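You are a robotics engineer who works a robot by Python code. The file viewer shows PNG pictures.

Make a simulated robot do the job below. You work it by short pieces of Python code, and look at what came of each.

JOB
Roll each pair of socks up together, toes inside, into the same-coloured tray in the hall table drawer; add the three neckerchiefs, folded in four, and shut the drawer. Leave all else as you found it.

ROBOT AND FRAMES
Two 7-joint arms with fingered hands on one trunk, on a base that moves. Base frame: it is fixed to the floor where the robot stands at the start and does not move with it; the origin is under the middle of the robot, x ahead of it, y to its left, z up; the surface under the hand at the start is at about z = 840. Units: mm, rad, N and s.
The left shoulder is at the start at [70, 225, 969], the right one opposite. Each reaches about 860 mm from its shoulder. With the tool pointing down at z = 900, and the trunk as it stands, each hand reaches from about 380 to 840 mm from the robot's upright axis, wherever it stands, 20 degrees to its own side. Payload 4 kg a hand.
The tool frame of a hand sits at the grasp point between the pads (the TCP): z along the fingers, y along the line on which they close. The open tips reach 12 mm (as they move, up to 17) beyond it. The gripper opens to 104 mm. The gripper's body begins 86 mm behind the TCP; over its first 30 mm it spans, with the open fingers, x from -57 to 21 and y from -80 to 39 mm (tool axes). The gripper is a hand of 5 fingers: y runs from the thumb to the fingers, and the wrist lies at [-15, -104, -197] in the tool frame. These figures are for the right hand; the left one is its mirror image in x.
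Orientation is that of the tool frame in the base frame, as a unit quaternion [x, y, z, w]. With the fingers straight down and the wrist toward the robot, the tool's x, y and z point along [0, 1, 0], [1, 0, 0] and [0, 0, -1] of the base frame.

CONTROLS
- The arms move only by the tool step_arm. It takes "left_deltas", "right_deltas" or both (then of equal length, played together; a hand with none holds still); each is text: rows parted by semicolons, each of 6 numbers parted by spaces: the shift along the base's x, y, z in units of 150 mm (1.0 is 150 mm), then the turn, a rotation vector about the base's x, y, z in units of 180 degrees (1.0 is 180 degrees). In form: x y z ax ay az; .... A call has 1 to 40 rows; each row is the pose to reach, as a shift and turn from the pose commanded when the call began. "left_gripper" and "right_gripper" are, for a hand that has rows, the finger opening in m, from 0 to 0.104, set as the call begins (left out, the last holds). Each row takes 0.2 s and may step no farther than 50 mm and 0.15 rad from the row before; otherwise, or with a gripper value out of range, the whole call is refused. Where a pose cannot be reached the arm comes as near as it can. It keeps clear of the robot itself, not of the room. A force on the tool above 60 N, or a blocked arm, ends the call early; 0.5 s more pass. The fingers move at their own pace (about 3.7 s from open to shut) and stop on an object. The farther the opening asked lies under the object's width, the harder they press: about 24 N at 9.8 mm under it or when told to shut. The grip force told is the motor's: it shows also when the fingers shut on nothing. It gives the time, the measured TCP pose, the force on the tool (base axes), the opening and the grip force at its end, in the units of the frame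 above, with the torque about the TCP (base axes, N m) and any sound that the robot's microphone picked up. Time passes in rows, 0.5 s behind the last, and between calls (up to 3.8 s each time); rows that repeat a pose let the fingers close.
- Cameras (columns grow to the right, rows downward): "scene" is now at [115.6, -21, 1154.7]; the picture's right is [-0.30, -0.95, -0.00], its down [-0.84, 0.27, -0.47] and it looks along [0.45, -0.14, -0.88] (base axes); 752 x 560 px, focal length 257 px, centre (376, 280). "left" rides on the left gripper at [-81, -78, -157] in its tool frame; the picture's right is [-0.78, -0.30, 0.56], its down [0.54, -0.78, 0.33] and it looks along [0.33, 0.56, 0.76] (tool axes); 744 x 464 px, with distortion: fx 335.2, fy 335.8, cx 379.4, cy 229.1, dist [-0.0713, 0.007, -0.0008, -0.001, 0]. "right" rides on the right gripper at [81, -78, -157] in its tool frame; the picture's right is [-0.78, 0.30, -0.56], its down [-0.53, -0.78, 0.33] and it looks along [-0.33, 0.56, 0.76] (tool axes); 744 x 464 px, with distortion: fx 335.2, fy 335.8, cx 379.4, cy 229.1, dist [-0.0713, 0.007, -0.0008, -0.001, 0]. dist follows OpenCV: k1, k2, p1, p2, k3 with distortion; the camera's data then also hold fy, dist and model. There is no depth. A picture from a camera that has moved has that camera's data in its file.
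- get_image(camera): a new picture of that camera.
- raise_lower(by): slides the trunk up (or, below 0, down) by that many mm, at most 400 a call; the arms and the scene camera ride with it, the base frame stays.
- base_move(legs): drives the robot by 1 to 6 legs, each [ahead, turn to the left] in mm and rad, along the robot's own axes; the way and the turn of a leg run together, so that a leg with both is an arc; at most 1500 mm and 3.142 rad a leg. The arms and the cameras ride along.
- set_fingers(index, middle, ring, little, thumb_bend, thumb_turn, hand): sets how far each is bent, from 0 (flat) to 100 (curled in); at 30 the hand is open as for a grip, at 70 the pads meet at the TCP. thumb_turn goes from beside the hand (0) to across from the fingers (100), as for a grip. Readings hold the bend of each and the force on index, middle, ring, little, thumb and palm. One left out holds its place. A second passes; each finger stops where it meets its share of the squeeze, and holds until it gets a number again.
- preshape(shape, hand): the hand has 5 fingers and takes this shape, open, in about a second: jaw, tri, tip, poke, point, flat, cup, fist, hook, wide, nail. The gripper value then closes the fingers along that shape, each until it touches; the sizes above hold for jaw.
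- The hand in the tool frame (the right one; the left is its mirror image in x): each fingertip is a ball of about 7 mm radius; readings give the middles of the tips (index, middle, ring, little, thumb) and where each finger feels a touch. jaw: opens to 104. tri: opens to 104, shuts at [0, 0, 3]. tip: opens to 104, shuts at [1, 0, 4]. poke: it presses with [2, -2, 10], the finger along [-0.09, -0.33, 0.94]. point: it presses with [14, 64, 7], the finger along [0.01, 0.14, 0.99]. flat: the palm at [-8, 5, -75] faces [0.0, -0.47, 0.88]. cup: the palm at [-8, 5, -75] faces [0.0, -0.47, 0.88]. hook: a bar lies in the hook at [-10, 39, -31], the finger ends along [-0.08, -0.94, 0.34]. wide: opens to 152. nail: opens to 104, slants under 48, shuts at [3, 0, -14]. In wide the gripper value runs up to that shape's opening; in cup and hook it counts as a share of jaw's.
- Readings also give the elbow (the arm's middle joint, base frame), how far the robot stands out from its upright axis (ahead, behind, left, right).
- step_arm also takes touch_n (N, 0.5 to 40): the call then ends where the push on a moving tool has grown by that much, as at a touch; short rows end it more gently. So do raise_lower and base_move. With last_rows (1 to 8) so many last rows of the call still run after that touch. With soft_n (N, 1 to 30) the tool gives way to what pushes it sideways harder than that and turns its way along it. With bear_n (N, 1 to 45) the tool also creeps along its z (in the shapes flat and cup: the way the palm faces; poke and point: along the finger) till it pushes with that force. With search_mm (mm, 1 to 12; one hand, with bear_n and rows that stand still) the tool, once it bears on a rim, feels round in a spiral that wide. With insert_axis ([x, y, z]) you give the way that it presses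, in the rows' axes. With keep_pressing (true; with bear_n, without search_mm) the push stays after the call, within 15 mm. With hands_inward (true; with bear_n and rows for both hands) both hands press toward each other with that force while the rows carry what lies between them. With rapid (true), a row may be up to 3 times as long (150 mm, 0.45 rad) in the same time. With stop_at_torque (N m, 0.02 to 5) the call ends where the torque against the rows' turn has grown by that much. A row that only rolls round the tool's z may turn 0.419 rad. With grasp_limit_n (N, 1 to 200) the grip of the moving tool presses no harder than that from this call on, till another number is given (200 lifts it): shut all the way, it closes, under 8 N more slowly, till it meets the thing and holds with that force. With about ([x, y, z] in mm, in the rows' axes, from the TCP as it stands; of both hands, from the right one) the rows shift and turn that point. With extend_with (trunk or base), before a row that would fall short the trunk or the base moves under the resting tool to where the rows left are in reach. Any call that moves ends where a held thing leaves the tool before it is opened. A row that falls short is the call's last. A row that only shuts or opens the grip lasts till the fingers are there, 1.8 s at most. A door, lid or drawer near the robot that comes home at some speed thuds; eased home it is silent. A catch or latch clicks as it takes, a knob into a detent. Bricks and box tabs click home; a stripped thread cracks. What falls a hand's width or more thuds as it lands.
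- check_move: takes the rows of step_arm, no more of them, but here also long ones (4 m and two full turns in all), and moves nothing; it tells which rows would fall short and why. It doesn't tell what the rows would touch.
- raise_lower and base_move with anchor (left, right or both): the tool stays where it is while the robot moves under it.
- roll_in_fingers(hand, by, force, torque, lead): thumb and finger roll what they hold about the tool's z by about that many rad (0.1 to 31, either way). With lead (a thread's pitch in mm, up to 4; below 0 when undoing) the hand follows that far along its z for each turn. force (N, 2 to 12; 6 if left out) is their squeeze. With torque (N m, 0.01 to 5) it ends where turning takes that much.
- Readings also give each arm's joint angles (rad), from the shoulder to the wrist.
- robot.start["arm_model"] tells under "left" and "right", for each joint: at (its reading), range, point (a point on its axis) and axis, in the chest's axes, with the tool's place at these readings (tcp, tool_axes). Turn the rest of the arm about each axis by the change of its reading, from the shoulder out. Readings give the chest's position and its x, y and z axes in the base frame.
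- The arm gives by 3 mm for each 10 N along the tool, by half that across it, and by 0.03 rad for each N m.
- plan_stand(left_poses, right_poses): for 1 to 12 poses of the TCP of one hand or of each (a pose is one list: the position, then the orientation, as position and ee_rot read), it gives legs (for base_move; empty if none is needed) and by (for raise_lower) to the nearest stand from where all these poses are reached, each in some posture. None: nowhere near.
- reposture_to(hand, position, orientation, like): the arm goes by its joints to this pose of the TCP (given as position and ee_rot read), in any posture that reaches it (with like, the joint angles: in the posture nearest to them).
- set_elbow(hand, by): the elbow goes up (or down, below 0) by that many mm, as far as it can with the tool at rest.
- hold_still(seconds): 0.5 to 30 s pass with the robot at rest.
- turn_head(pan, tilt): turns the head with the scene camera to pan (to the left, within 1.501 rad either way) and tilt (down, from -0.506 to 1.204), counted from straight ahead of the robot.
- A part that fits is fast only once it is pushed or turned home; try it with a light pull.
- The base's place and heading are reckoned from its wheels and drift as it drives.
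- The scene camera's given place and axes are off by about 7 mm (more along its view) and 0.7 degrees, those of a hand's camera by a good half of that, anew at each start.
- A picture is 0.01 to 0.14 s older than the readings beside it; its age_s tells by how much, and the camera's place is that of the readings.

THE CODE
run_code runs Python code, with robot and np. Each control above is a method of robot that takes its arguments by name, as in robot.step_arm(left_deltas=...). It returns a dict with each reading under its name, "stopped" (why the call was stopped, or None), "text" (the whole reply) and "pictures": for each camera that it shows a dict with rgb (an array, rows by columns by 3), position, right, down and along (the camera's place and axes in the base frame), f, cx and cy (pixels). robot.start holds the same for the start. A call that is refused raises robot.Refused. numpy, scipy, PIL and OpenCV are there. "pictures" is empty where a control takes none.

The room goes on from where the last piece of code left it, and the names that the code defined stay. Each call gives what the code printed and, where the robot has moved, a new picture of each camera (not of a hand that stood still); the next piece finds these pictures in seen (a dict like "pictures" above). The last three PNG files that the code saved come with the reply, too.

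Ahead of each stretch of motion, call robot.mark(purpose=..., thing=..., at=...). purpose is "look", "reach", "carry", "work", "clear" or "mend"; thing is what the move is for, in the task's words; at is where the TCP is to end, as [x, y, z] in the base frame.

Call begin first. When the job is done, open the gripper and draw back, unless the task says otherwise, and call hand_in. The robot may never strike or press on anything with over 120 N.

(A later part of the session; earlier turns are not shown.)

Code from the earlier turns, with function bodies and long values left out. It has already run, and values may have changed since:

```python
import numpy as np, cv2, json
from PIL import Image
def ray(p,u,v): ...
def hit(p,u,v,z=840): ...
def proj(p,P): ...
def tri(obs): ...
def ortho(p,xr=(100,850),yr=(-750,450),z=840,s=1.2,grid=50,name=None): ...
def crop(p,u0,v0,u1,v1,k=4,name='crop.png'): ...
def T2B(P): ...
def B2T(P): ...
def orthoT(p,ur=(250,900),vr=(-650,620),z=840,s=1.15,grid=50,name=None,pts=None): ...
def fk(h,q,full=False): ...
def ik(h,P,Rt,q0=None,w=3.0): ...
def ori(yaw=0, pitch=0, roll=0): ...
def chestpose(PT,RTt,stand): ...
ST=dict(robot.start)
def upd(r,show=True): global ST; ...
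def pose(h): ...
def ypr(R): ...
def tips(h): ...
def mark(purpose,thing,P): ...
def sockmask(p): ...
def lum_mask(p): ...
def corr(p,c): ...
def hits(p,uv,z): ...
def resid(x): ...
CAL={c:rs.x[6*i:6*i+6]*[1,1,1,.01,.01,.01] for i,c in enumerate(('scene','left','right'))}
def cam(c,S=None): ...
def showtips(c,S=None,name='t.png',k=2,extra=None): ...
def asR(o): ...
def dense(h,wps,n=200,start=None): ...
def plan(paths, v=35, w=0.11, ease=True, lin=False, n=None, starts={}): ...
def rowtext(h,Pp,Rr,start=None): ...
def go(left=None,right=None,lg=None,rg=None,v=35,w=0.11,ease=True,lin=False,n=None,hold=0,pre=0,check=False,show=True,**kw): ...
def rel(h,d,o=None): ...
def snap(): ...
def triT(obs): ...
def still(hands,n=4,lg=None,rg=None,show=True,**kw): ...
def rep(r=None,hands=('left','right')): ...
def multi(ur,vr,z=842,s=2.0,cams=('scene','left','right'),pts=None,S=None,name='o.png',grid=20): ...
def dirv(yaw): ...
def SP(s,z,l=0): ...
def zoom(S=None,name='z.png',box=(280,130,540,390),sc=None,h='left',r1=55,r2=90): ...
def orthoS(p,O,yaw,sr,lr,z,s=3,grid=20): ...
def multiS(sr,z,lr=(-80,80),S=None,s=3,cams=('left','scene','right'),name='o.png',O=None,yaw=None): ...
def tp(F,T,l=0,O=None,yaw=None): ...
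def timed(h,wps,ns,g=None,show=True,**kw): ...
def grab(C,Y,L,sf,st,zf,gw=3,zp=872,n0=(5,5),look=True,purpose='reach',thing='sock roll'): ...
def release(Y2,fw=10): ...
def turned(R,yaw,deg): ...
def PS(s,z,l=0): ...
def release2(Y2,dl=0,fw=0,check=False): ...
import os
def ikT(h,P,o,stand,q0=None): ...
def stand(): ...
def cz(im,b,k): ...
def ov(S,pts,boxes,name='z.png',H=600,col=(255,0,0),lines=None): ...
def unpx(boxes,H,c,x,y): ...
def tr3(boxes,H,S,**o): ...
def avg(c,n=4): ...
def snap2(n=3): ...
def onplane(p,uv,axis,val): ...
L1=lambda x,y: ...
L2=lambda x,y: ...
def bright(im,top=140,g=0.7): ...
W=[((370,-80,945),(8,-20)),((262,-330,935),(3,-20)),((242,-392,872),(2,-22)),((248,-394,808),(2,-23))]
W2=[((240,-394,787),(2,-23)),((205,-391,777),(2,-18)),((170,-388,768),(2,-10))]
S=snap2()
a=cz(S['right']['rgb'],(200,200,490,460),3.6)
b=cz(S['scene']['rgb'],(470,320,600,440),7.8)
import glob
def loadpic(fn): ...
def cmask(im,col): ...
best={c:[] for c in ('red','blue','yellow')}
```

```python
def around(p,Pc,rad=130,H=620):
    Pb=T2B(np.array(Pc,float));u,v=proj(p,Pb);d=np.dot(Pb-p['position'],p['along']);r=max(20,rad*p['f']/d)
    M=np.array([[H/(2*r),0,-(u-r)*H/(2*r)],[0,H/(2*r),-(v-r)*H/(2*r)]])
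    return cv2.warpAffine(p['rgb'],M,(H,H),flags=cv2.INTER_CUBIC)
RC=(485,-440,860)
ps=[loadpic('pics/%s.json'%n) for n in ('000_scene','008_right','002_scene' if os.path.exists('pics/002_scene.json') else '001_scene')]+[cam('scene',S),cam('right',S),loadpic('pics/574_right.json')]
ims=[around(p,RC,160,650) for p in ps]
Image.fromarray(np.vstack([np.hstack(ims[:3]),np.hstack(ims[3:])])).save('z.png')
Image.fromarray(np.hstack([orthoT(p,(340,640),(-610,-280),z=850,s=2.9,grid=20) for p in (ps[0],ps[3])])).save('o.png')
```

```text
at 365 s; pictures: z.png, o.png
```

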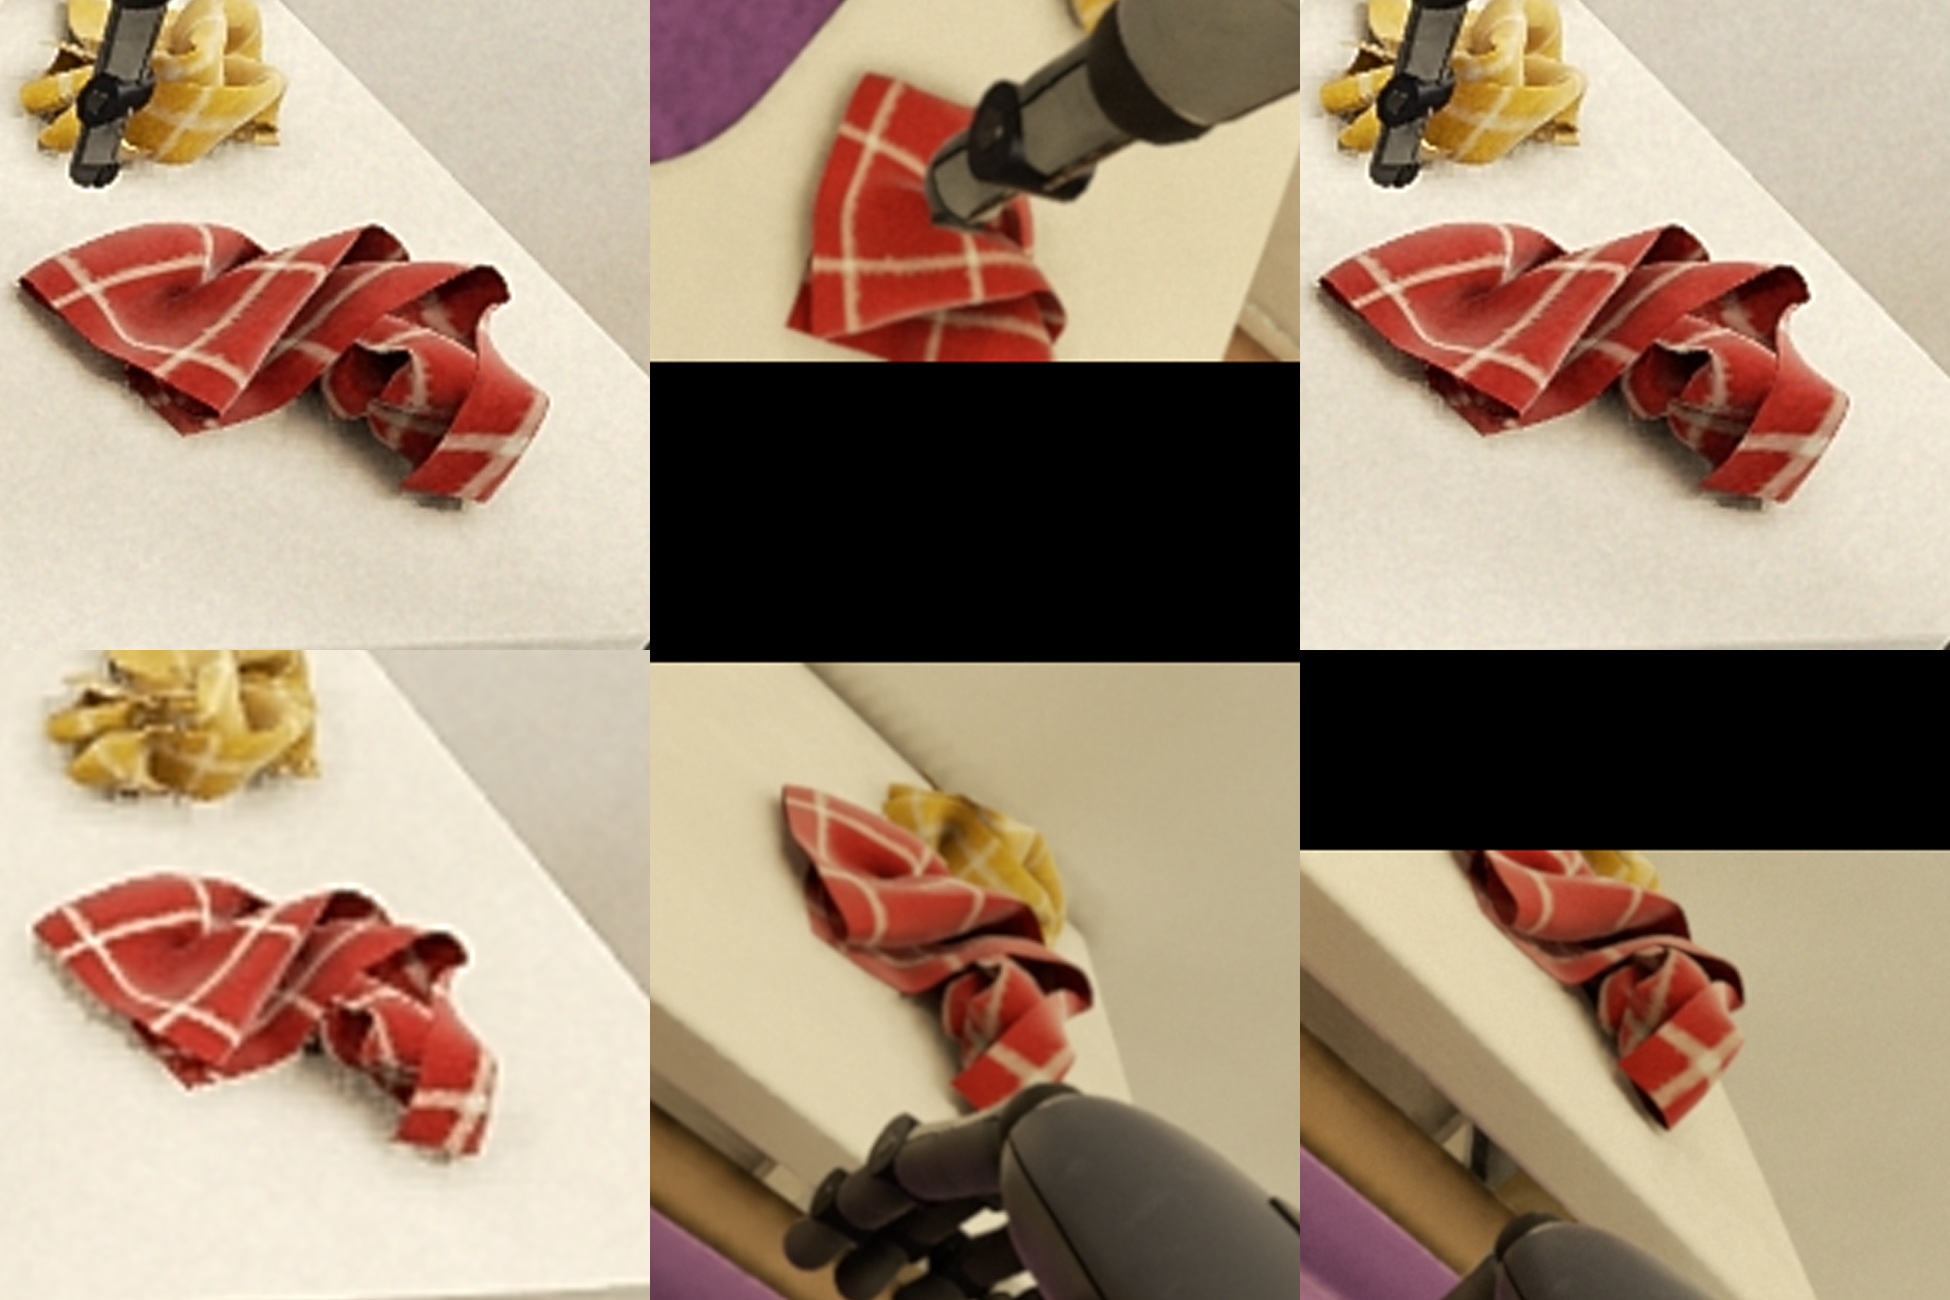

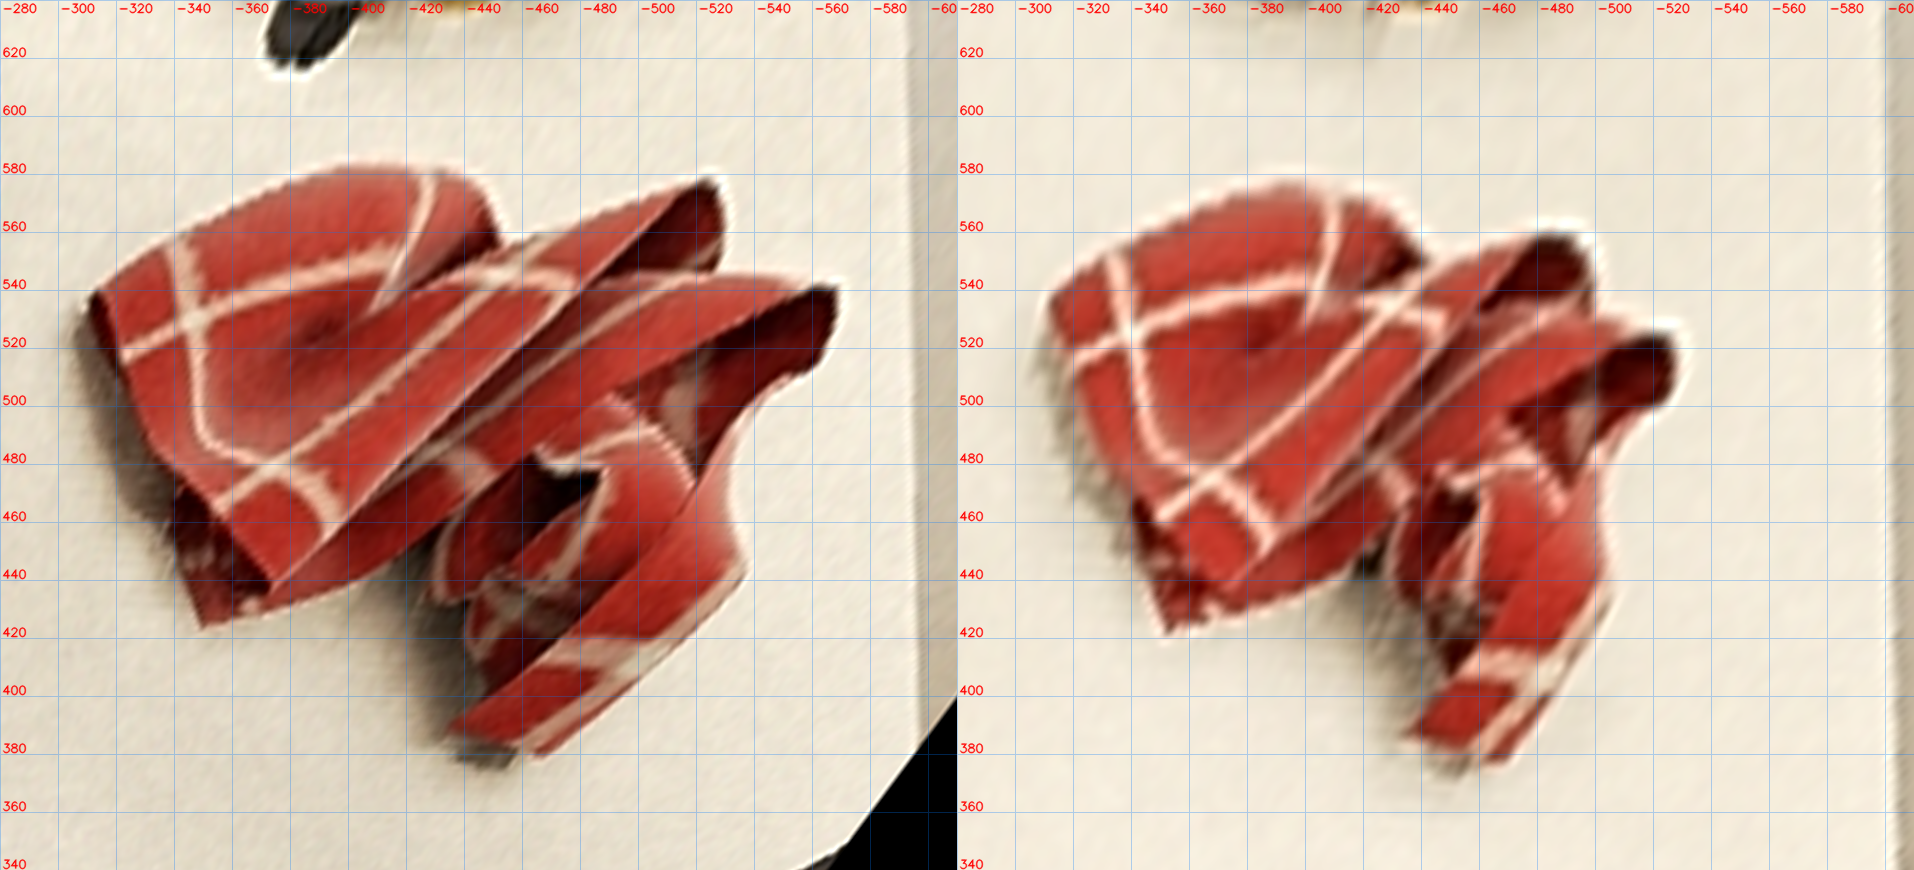

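```python
WR=[((240,-392,915),(-12,-15)),((330,-410,945),(-40,-12)),((385,-432,925),(-62,-10))]
WL=[((230,330,915),(0,-15)),((300,270,950),(-8,-15)),((360,200,960),(-20,-15))]
go(left=WL,right=WR,check=True)
mark('reach','red neckerchief',(390,-440,860))
r=go(left=WL,right=WR,rg=45,lg=45)
S=snap2()
ims=[around(cam(c,S),(400,-445,860),r_,800) for c,r_ in (('right',100),('scene',110))]
Image.fromarray(np.hstack(ims)).save('z.png')
```

```text
left hand would fall short: row 2, 3 (row 2: joint 4 at its end (1 is at the shoulder); short by 11.0 mm and 0.0 rad; another posture of the arm reaches the last pose; with extend_with the robot looks for a place from which the rows are in reach)
left fingertips at the last pose, as now bent (base frame): [[432.0, 69.0, 968.0], [441.0, 84.0, 967.0], [450.0, 97.0, 971.0], [457.0, 112.0, 984.0], [366.0, 123.0, 946.0]]
right fingertips at the last pose, as now bent (base frame): [[274.0, -559.0, 929.0], [258.0, -564.0, 929.0], [242.0, -566.0, 933.0], [226.0, -569.0, 946.0], [249.0, -476.0, 914.0]]
t 366.2 stopped: None {'left hand out of reach, approached as far as the arm can': 'row 2 (row 2: joint 4 at its end (1 is at the shoulder); short by 11.0 mm and 0.0 rad)'}
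  left P [201.3 345.7 877.5] ypr [  0.  -14.8   0.1] F [ 0.   1.1 -1.2] w 47.6 gf 4.0 ff [0.1, 0.1, 0.1, 0.1, 0.1, 0.0] q [ 1.18  1.77 -1.83  2.51  0.03 -0.76  1.5 ]
  right P [ 211.6 -390.3  888.5] ypr [ -4.6 -14.7  -0.1] F [-1.3  0.8 -2.2] w 47.2 gf 1.1 ff [0.1, 0.0, 0.1, 0.0, 0.0, 0.1] q [ 0.48  1.88 -1.18  2.42 -0.05 -0.63  1.78]
  rows 12 wall 1s
at 366 s; pictures: scene, right, left, z.png
```

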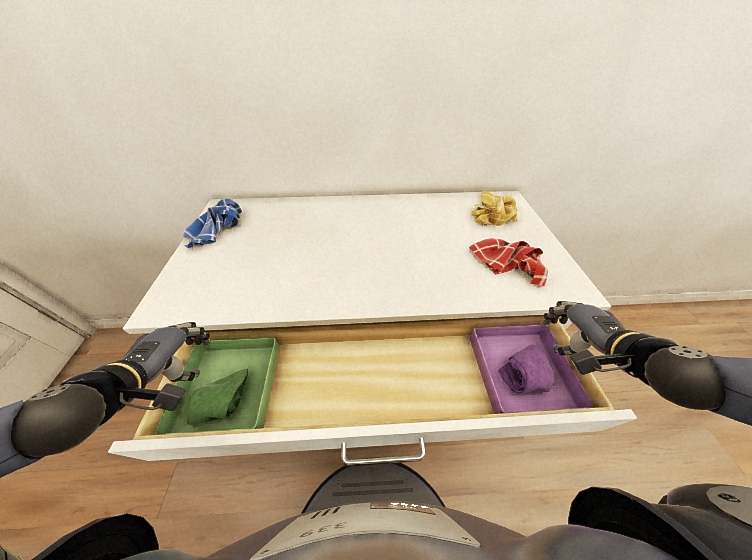

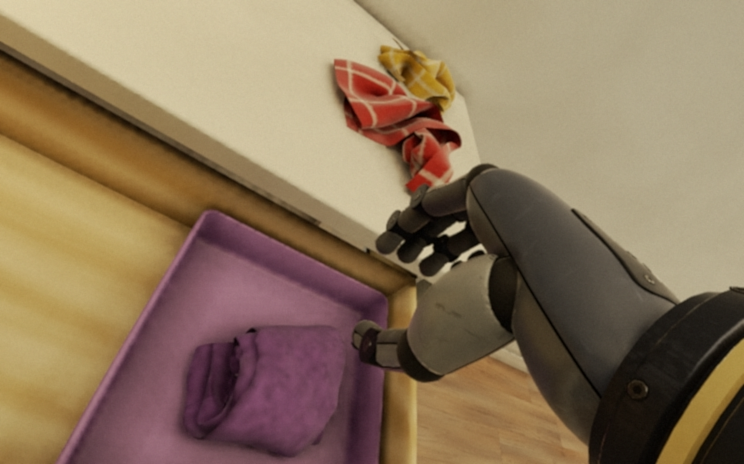

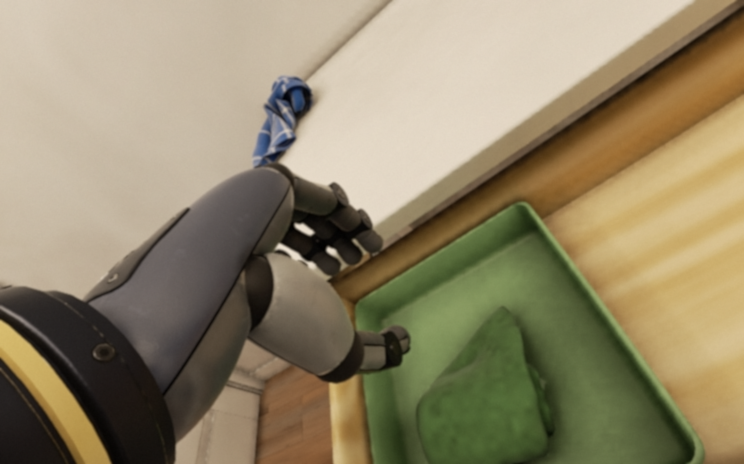

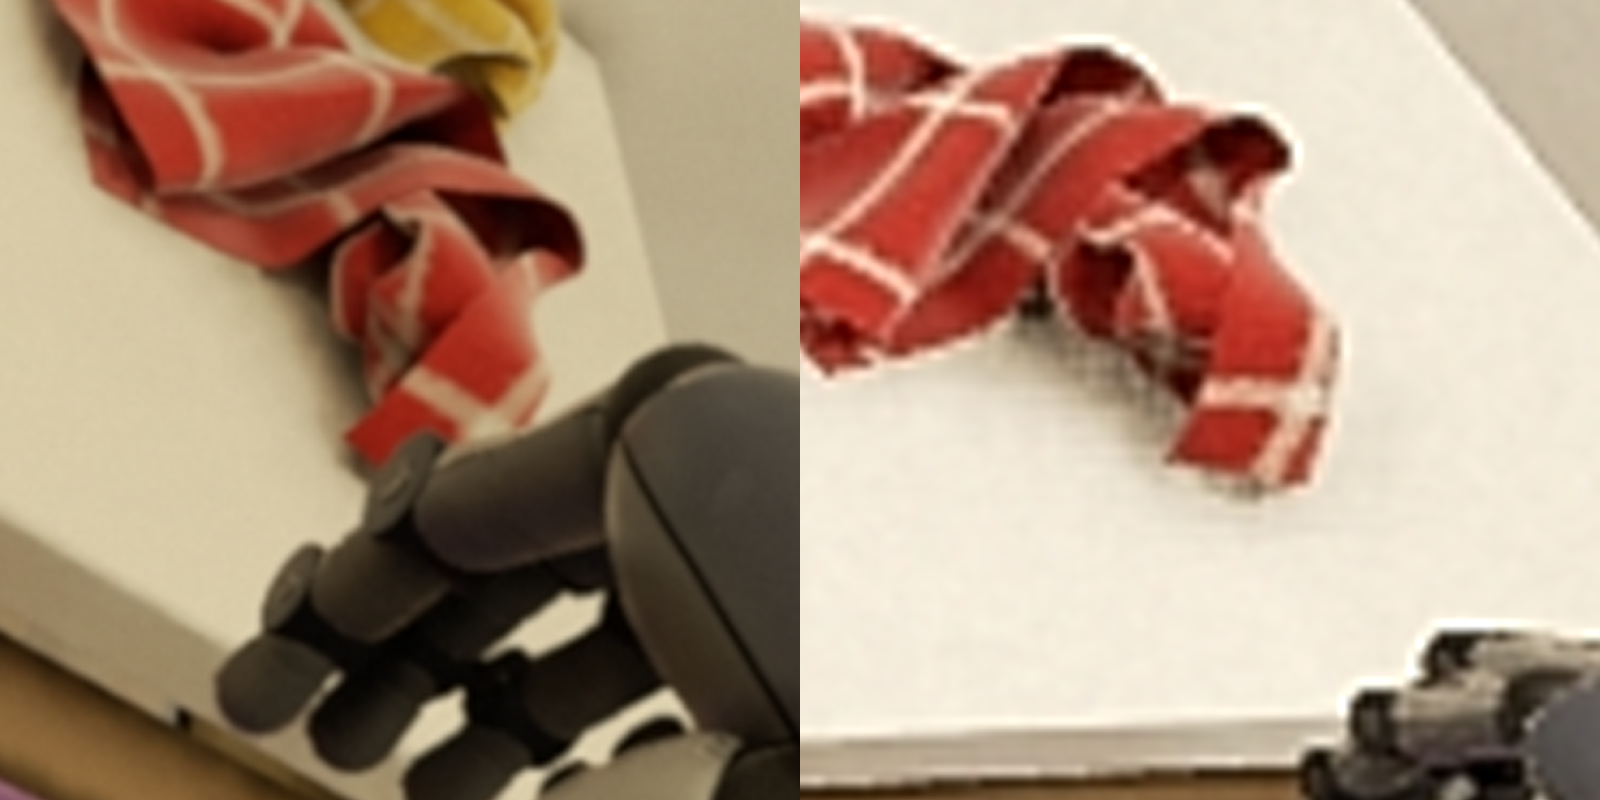

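```python
import io,contextlib
def ok(left=None,right=None,**kw):
    k={a:kw[a] for a in ('v','w','ease','lin','n') if a in kw}
    with contextlib.redirect_stdout(io.StringIO()): r=go(left=left,right=right,check=True,**k)
    good=r['text'].startswith('every row is in reach')
    if not good: print('CHECK:',r['text'].split('\nleft fingertips')[0].split('\nright fingertips')[0])
    return good
def gc(left=None,right=None,**kw):
    if not ok(left,right,**kw): raise RuntimeError('not in reach')
    return go(left=left,right=right,**kw)
WR=[((270,-397,925),(-20,-14)),((335,-412,940),(-42,-12)),((385,-432,925),(-62,-10))]
WL=[((265,335,895),(-3,-15)),((330,290,935),(-10,-15)),((390,220,960),(-20,-15))]
r=gc(left=WL,right=WR,rg=45,lg=45)
S=snap2()
ims=[around(cam(c,S),(400,-445,860),r_,800) for c,r_ in (('right',100),('scene',110))]
Image.fromarray(np.hstack(ims)).save('z.png')
```

```text
t 368.9 stopped: None {}
  left P [390.6 219.1 960.5] ypr [-20.  -14.9   0. ] F [-1.4  1.4 -0.5] w 45.6 gf 0.1 ff [0.1, 0.0, 0.0, 0.0, 0.0, 0.0] q [ 1.44  1.14 -1.56  2.06  0.83 -0.8   0.87]
  right P [ 385.1 -431.4  924.7] ypr [-62.4 -10.3   0. ] F [-2.3  0.2 -1.3] w 44.5 gf 0.1 ff [0.0, 0.1, 0.1, 0.0, 0.1, 0.1] q [ 0.82  0.96 -0.78  1.81  0.35 -1.83  1.51]
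  rows 11 wall 2s
at 369 s; pictures: scene, right, left, z.png
```

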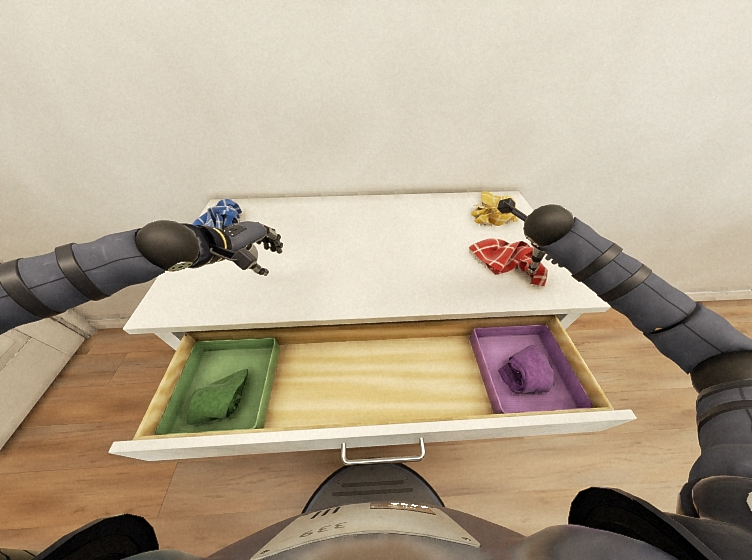

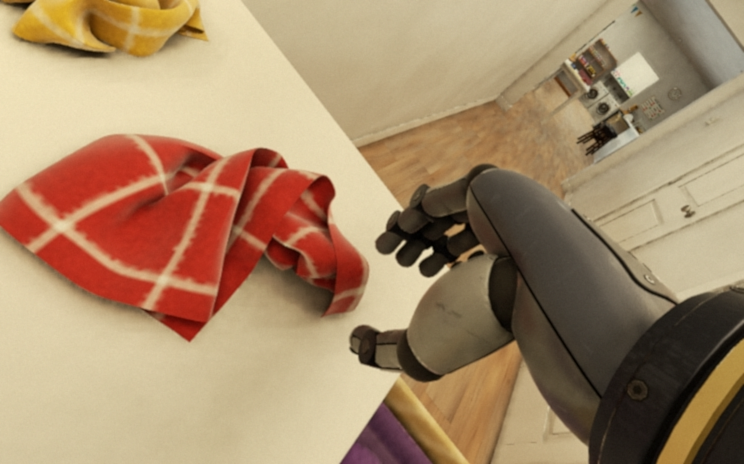

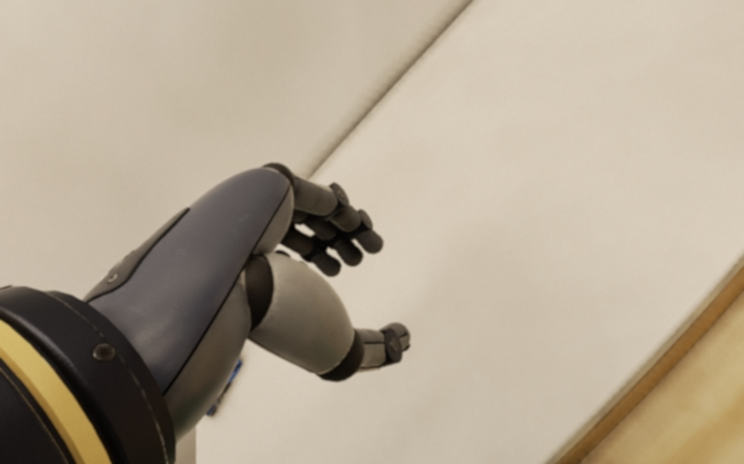

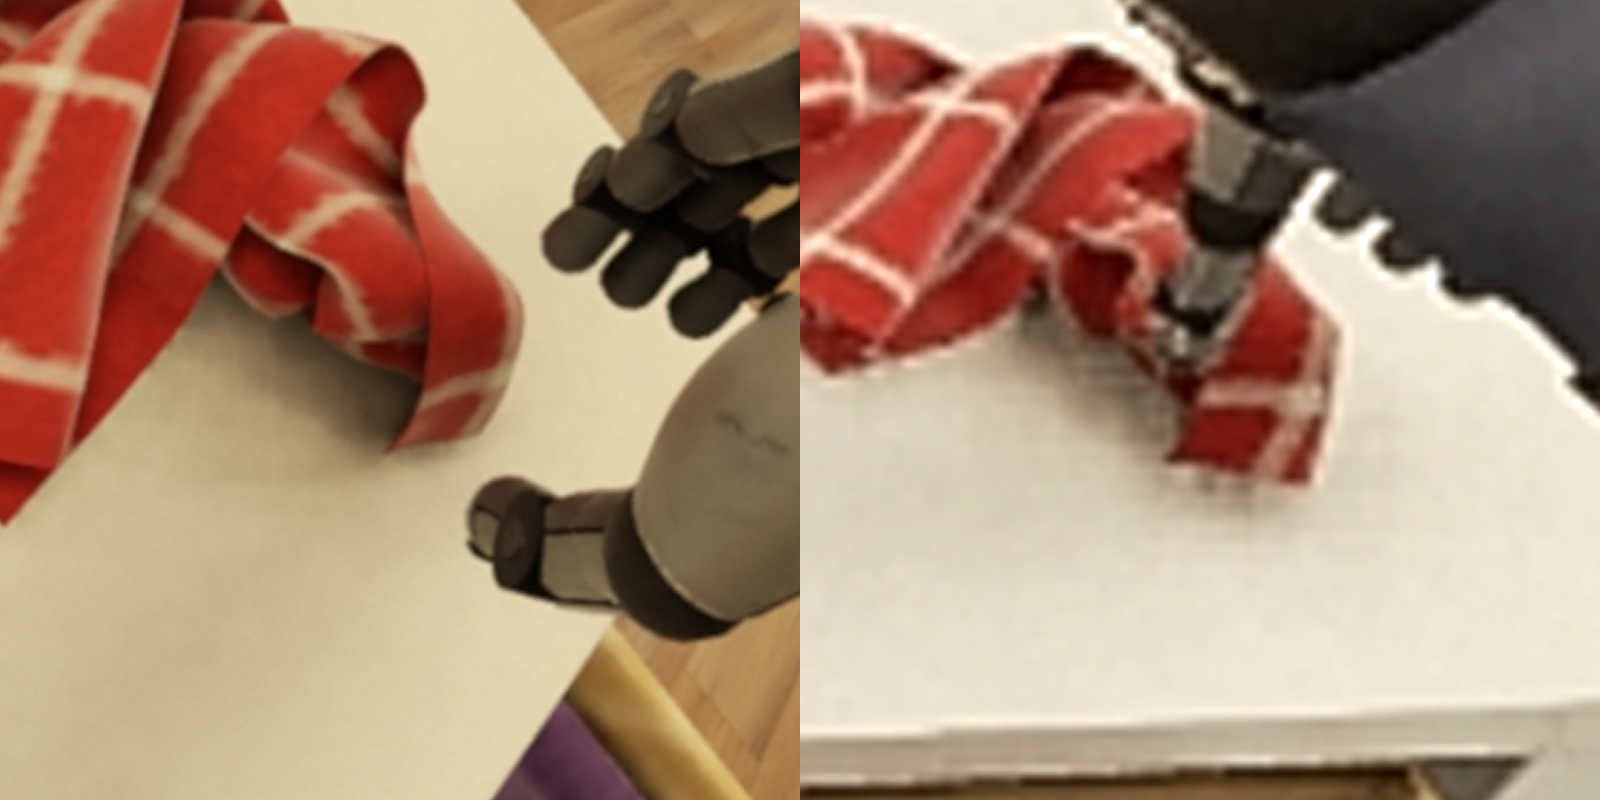

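```python
VIEW=[]
def views(lst,H=800,name='z.png',pts=None,cols=None,br=None):
    # lst: [(pic,Pc,rad)]
    global VIEW;VIEW=[];ims=[];cols=cols or len(lst)
    for i,(p,Pc,rad) in enumerate(lst):
        Pb=T2B(np.array(Pc,float));u,v=proj(p,Pb);d=np.dot(Pb-p['position'],p['along']);r=max(20,rad*p['f']/d);k=H/(2*r)
        im=cv2.warpAffine(p['rgb'],np.array([[k,0,-(u-r)*k],[0,k,-(v-r)*k]]),(H,H),flags=cv2.INTER_CUBIC)
        if br: im=bright(im,br)
        if pts is not None:
            for j,q in enumerate(pts):
                a,b=proj(p,T2B(np.array(q,float)));x,y=int(round((a-u+r)*k)),int(round((b-v+r)*k))
                cv2.circle(im,(x,y),3,(0,255,255),-1);cv2.putText(im,str(j),(x+4,y-4),0,0.5,(0,120,255),1,cv2.LINE_AA)
        VIEW.append((p,u-r,v-r,k,(i%cols)*H,(i//cols)*H,H));ims.append(im)
    while len(ims)%cols: ims.append(np.zeros_like(ims[0]))
    Image.fromarray(np.vstack([np.hstack(ims[i:i+cols]) for i in range(0,len(ims),cols)])).save(name)
def obs(x,y):
    for p,u0,v0,k,ox,oy,H in VIEW:
        if ox<=x<ox+H and oy<=y<oy+H: return (p,u0+(x-ox)/k,v0+(y-oy)/k)
def T3(*xy): return triT([obs(*a) for a in xy])
def H3(xy,z=841): return B2T(hit(*obs(*xy),z)).round(1)
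views([(cam('right',S),(400,-445,860),100),(cam('scene',S),(400,-445,860),110)])
print('tip',T3((388,453),(1168,460)))
print('line at edge',T3((420,402),(1202,397)))
print('cross',T3((497,377),(1297,398)))
print('bottom at line',T3((468,436),(1268,478)))
print('fold bottom',T3((483,430),(1313,483)))
print('fold top',T3((522,305),(1340,335)))
print('corner1',T3((5,524),(832,375)))
print('loop',T3((385,45),(1235,118)))
```

```text
tip (array([ 390.9, -440.2,  846.1]), array([1.6, 1.6]))
line at edge (array([ 397. , -443.5,  865.4]), array([1.6, 1.6]))
cross (array([ 389.5, -462.4,  872.5]), array([1.4, 1.4]))
bottom at line (array([ 380.3, -461.2,  849.9]), array([1.3, 1.3]))
fold bottom (array([ 378. , -470.5,  848.8]), array([1.2, 1.2]))
fold top (array([ 400.3, -472.8,  885.3]), array([1.2, 1.2]))
corner1 (array([ 431.2, -361.5,  839.8]), array([1., 1.]))
loop (array([ 471.7, -471.5,  900.6]), array([2.9, 2.9]))
at 369 s; pictures: z.png
```

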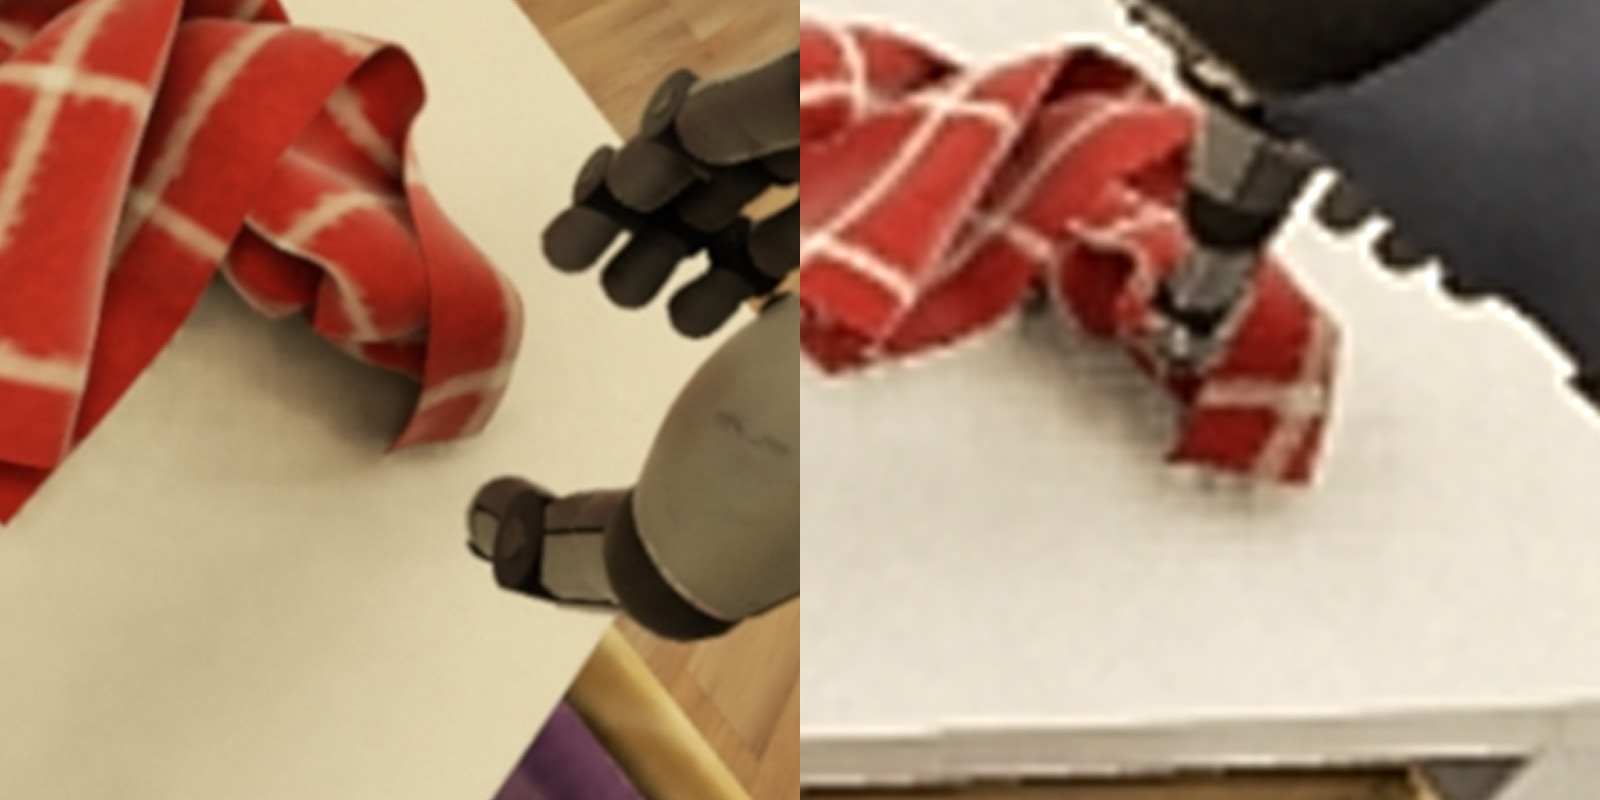

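```python
mark('reach','red neckerchief',(395,-463,860))
r=gc(right=[((391,-460,900),(-57,-8)),((394,-462,860),(-56,-5))],v=18)
S=snap()
r=still(['right'],n=8,rg=0)
mark('work','red neckerchief',(375,-460,930))
r=gc(right=[((385,-462,885),(-52,-8)),((375,-455,930),(-40,-12))],v=16)
S2=snap2()
views([(cam('right',S),(400,-455,865),90),(cam('right',S2),(400,-445,900),110),(cam('scene',S2),(420,-445,890),140)],H=640)
```

```text
t 370.7 stopped: None {}
  right P [ 394.1 -462.3  859.8] ypr [-55.8  -4.9   0.2] F [-1.1 -0.4 -0.8] w 44.5 gf 0.1 ff [0.1, 0.0, 0.0, 0.0, 0.0, 0.1] q [ 0.72  1.02 -0.78  1.67  0.44 -1.52  1.44]
  rows 6 wall 4s
t 374.6 stopped: None {'left_mean force': [-0.67, 1.43, 0.04], 'right_mean force': [-1.26, -0.52, -0.96]}
  right P [ 394.5 -462.2  859.8] ypr [-55.6  -5.1   0.1] F [-1.1 -0.9 -0.9] w 0.0 gf 23.7 ff [0.0, 0.0, 0.1, 0.0, 0.0, 0.0] q [ 0.72  1.02 -0.78  1.67  0.44 -1.52  1.44]
  wall 16s
t 376.3 stopped: None {}
  right P [ 374.9 -455.2  929.7] ypr [-40.  -11.9   0.1] F [-2.4 -0.2 -2.5] w 0.0 gf 23.5 ff [0.0, 0.0, 0.0, 0.1, 0.1, 0.0] q [ 0.68  1.23 -0.72  1.93  0.5  -1.4   1.31]
  rows 7 wall 9s
at 377 s; pictures: scene, right, z.png
```

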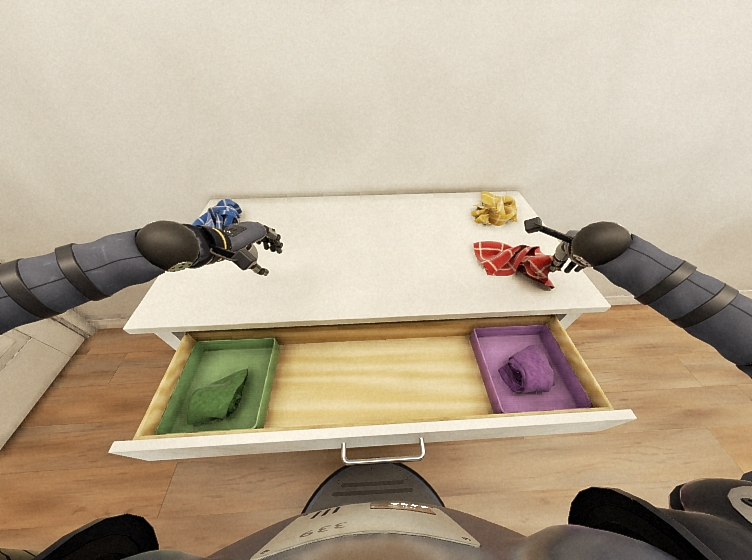

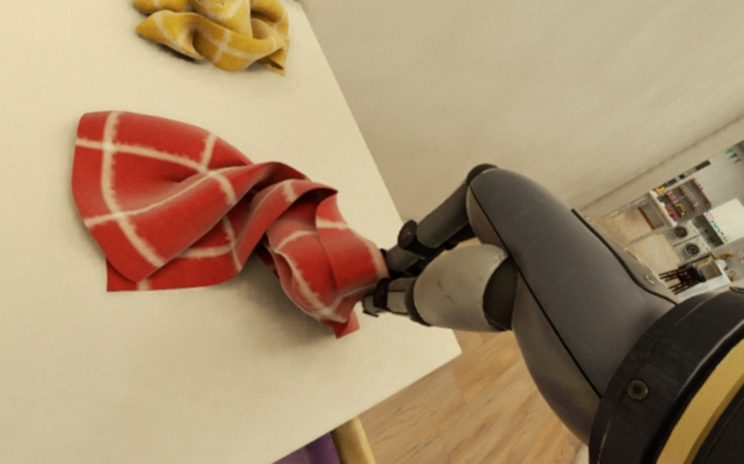

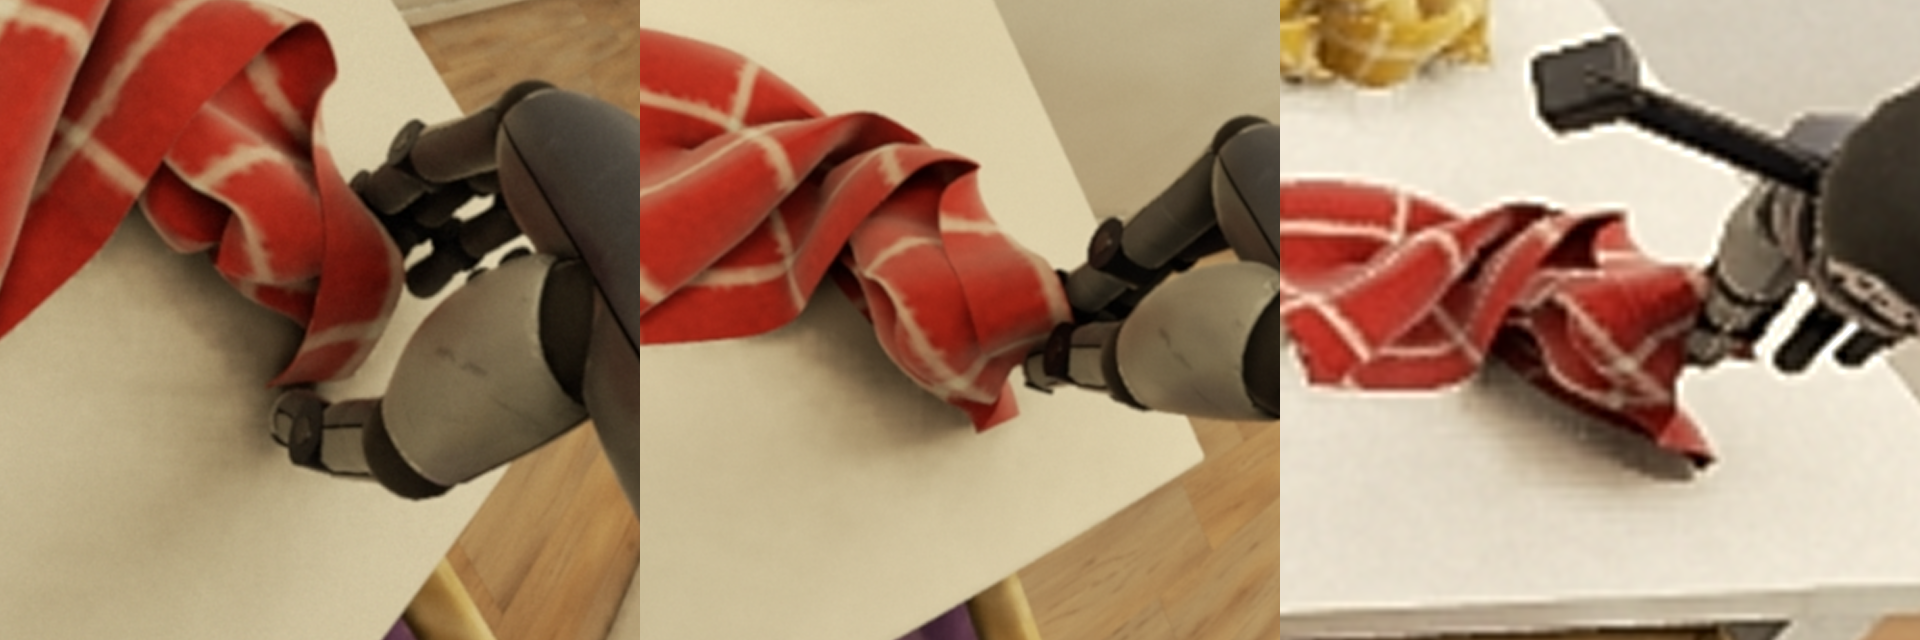

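```python
W=[((400,-430,1040),(-22,-28)),((440,-330,1190),(-3,-48)),((470,-130,1270),(12,-58))]
mark('work','red neckerchief',W[-1][0])
r=gc(right=W,v=32)
S=snap2()
views([(cam('scene',S),(470,-150,1060),300),(cam('left',S),(470,-150,1000),300)],H=900)
```

```text
t 380.6 stopped: None {}
  right P [ 470.1 -129.8 1270.5] ypr [ 11.8 -58.2   0.1] F [-4.1 -1.4 -2.3] w 0.0 gf 24.1 ff [0.0, 0.0, 0.0, 0.0, 0.0, 0.0] q [ 1.25  0.66 -0.74  2.    0.3  -1.09  0.86]
  rows 18 wall 20s
at 381 s; pictures: scene, right, z.png
```

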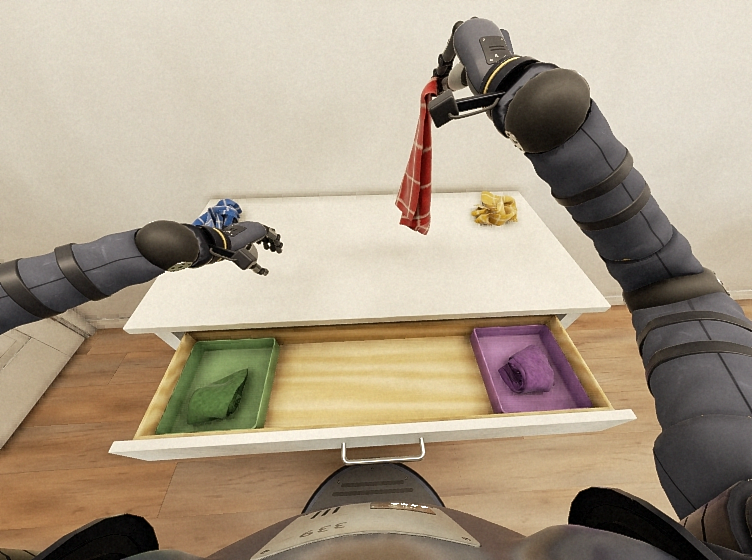

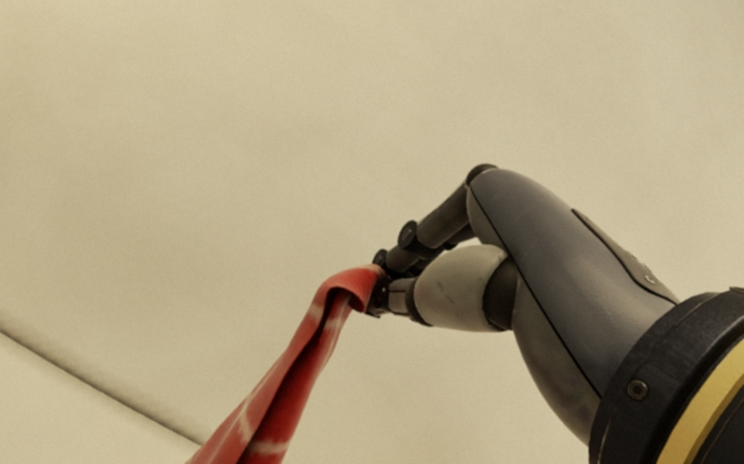

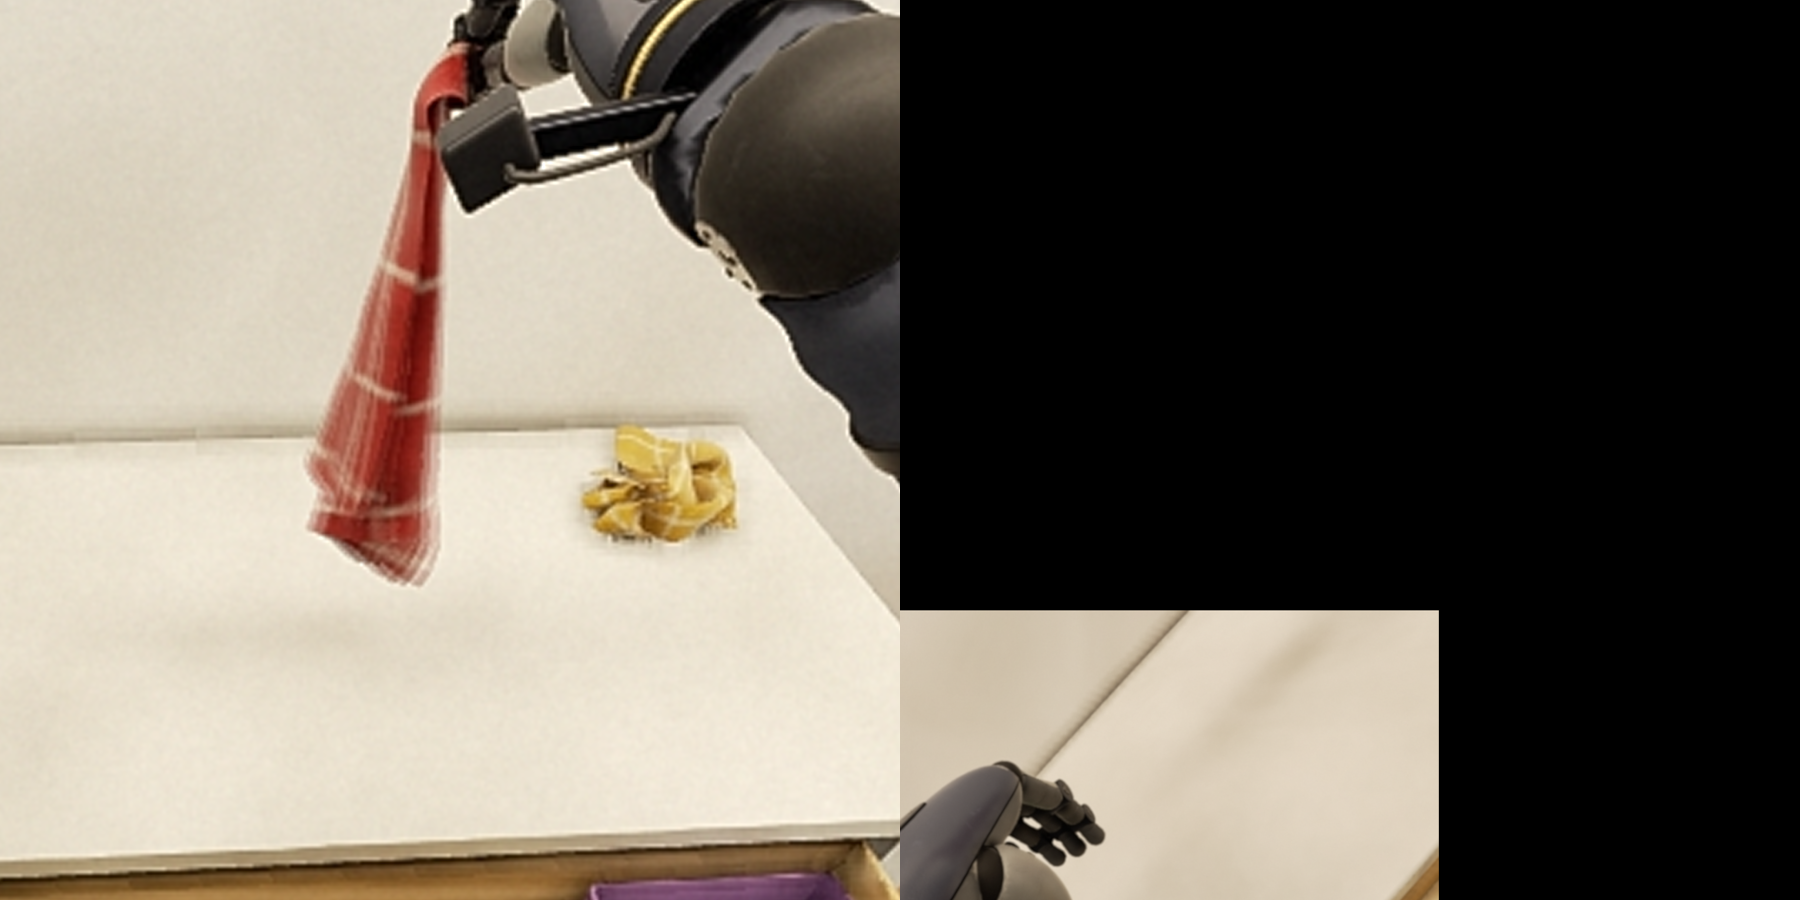

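```python
S=snap()
views([(cam('scene',S),(470,-130,1010),150),(cam('right',S),(470,-120,1230),110)],H=900)
print(ST['time'])
```

```text
380.6
at 384 s; pictures: z.png
```

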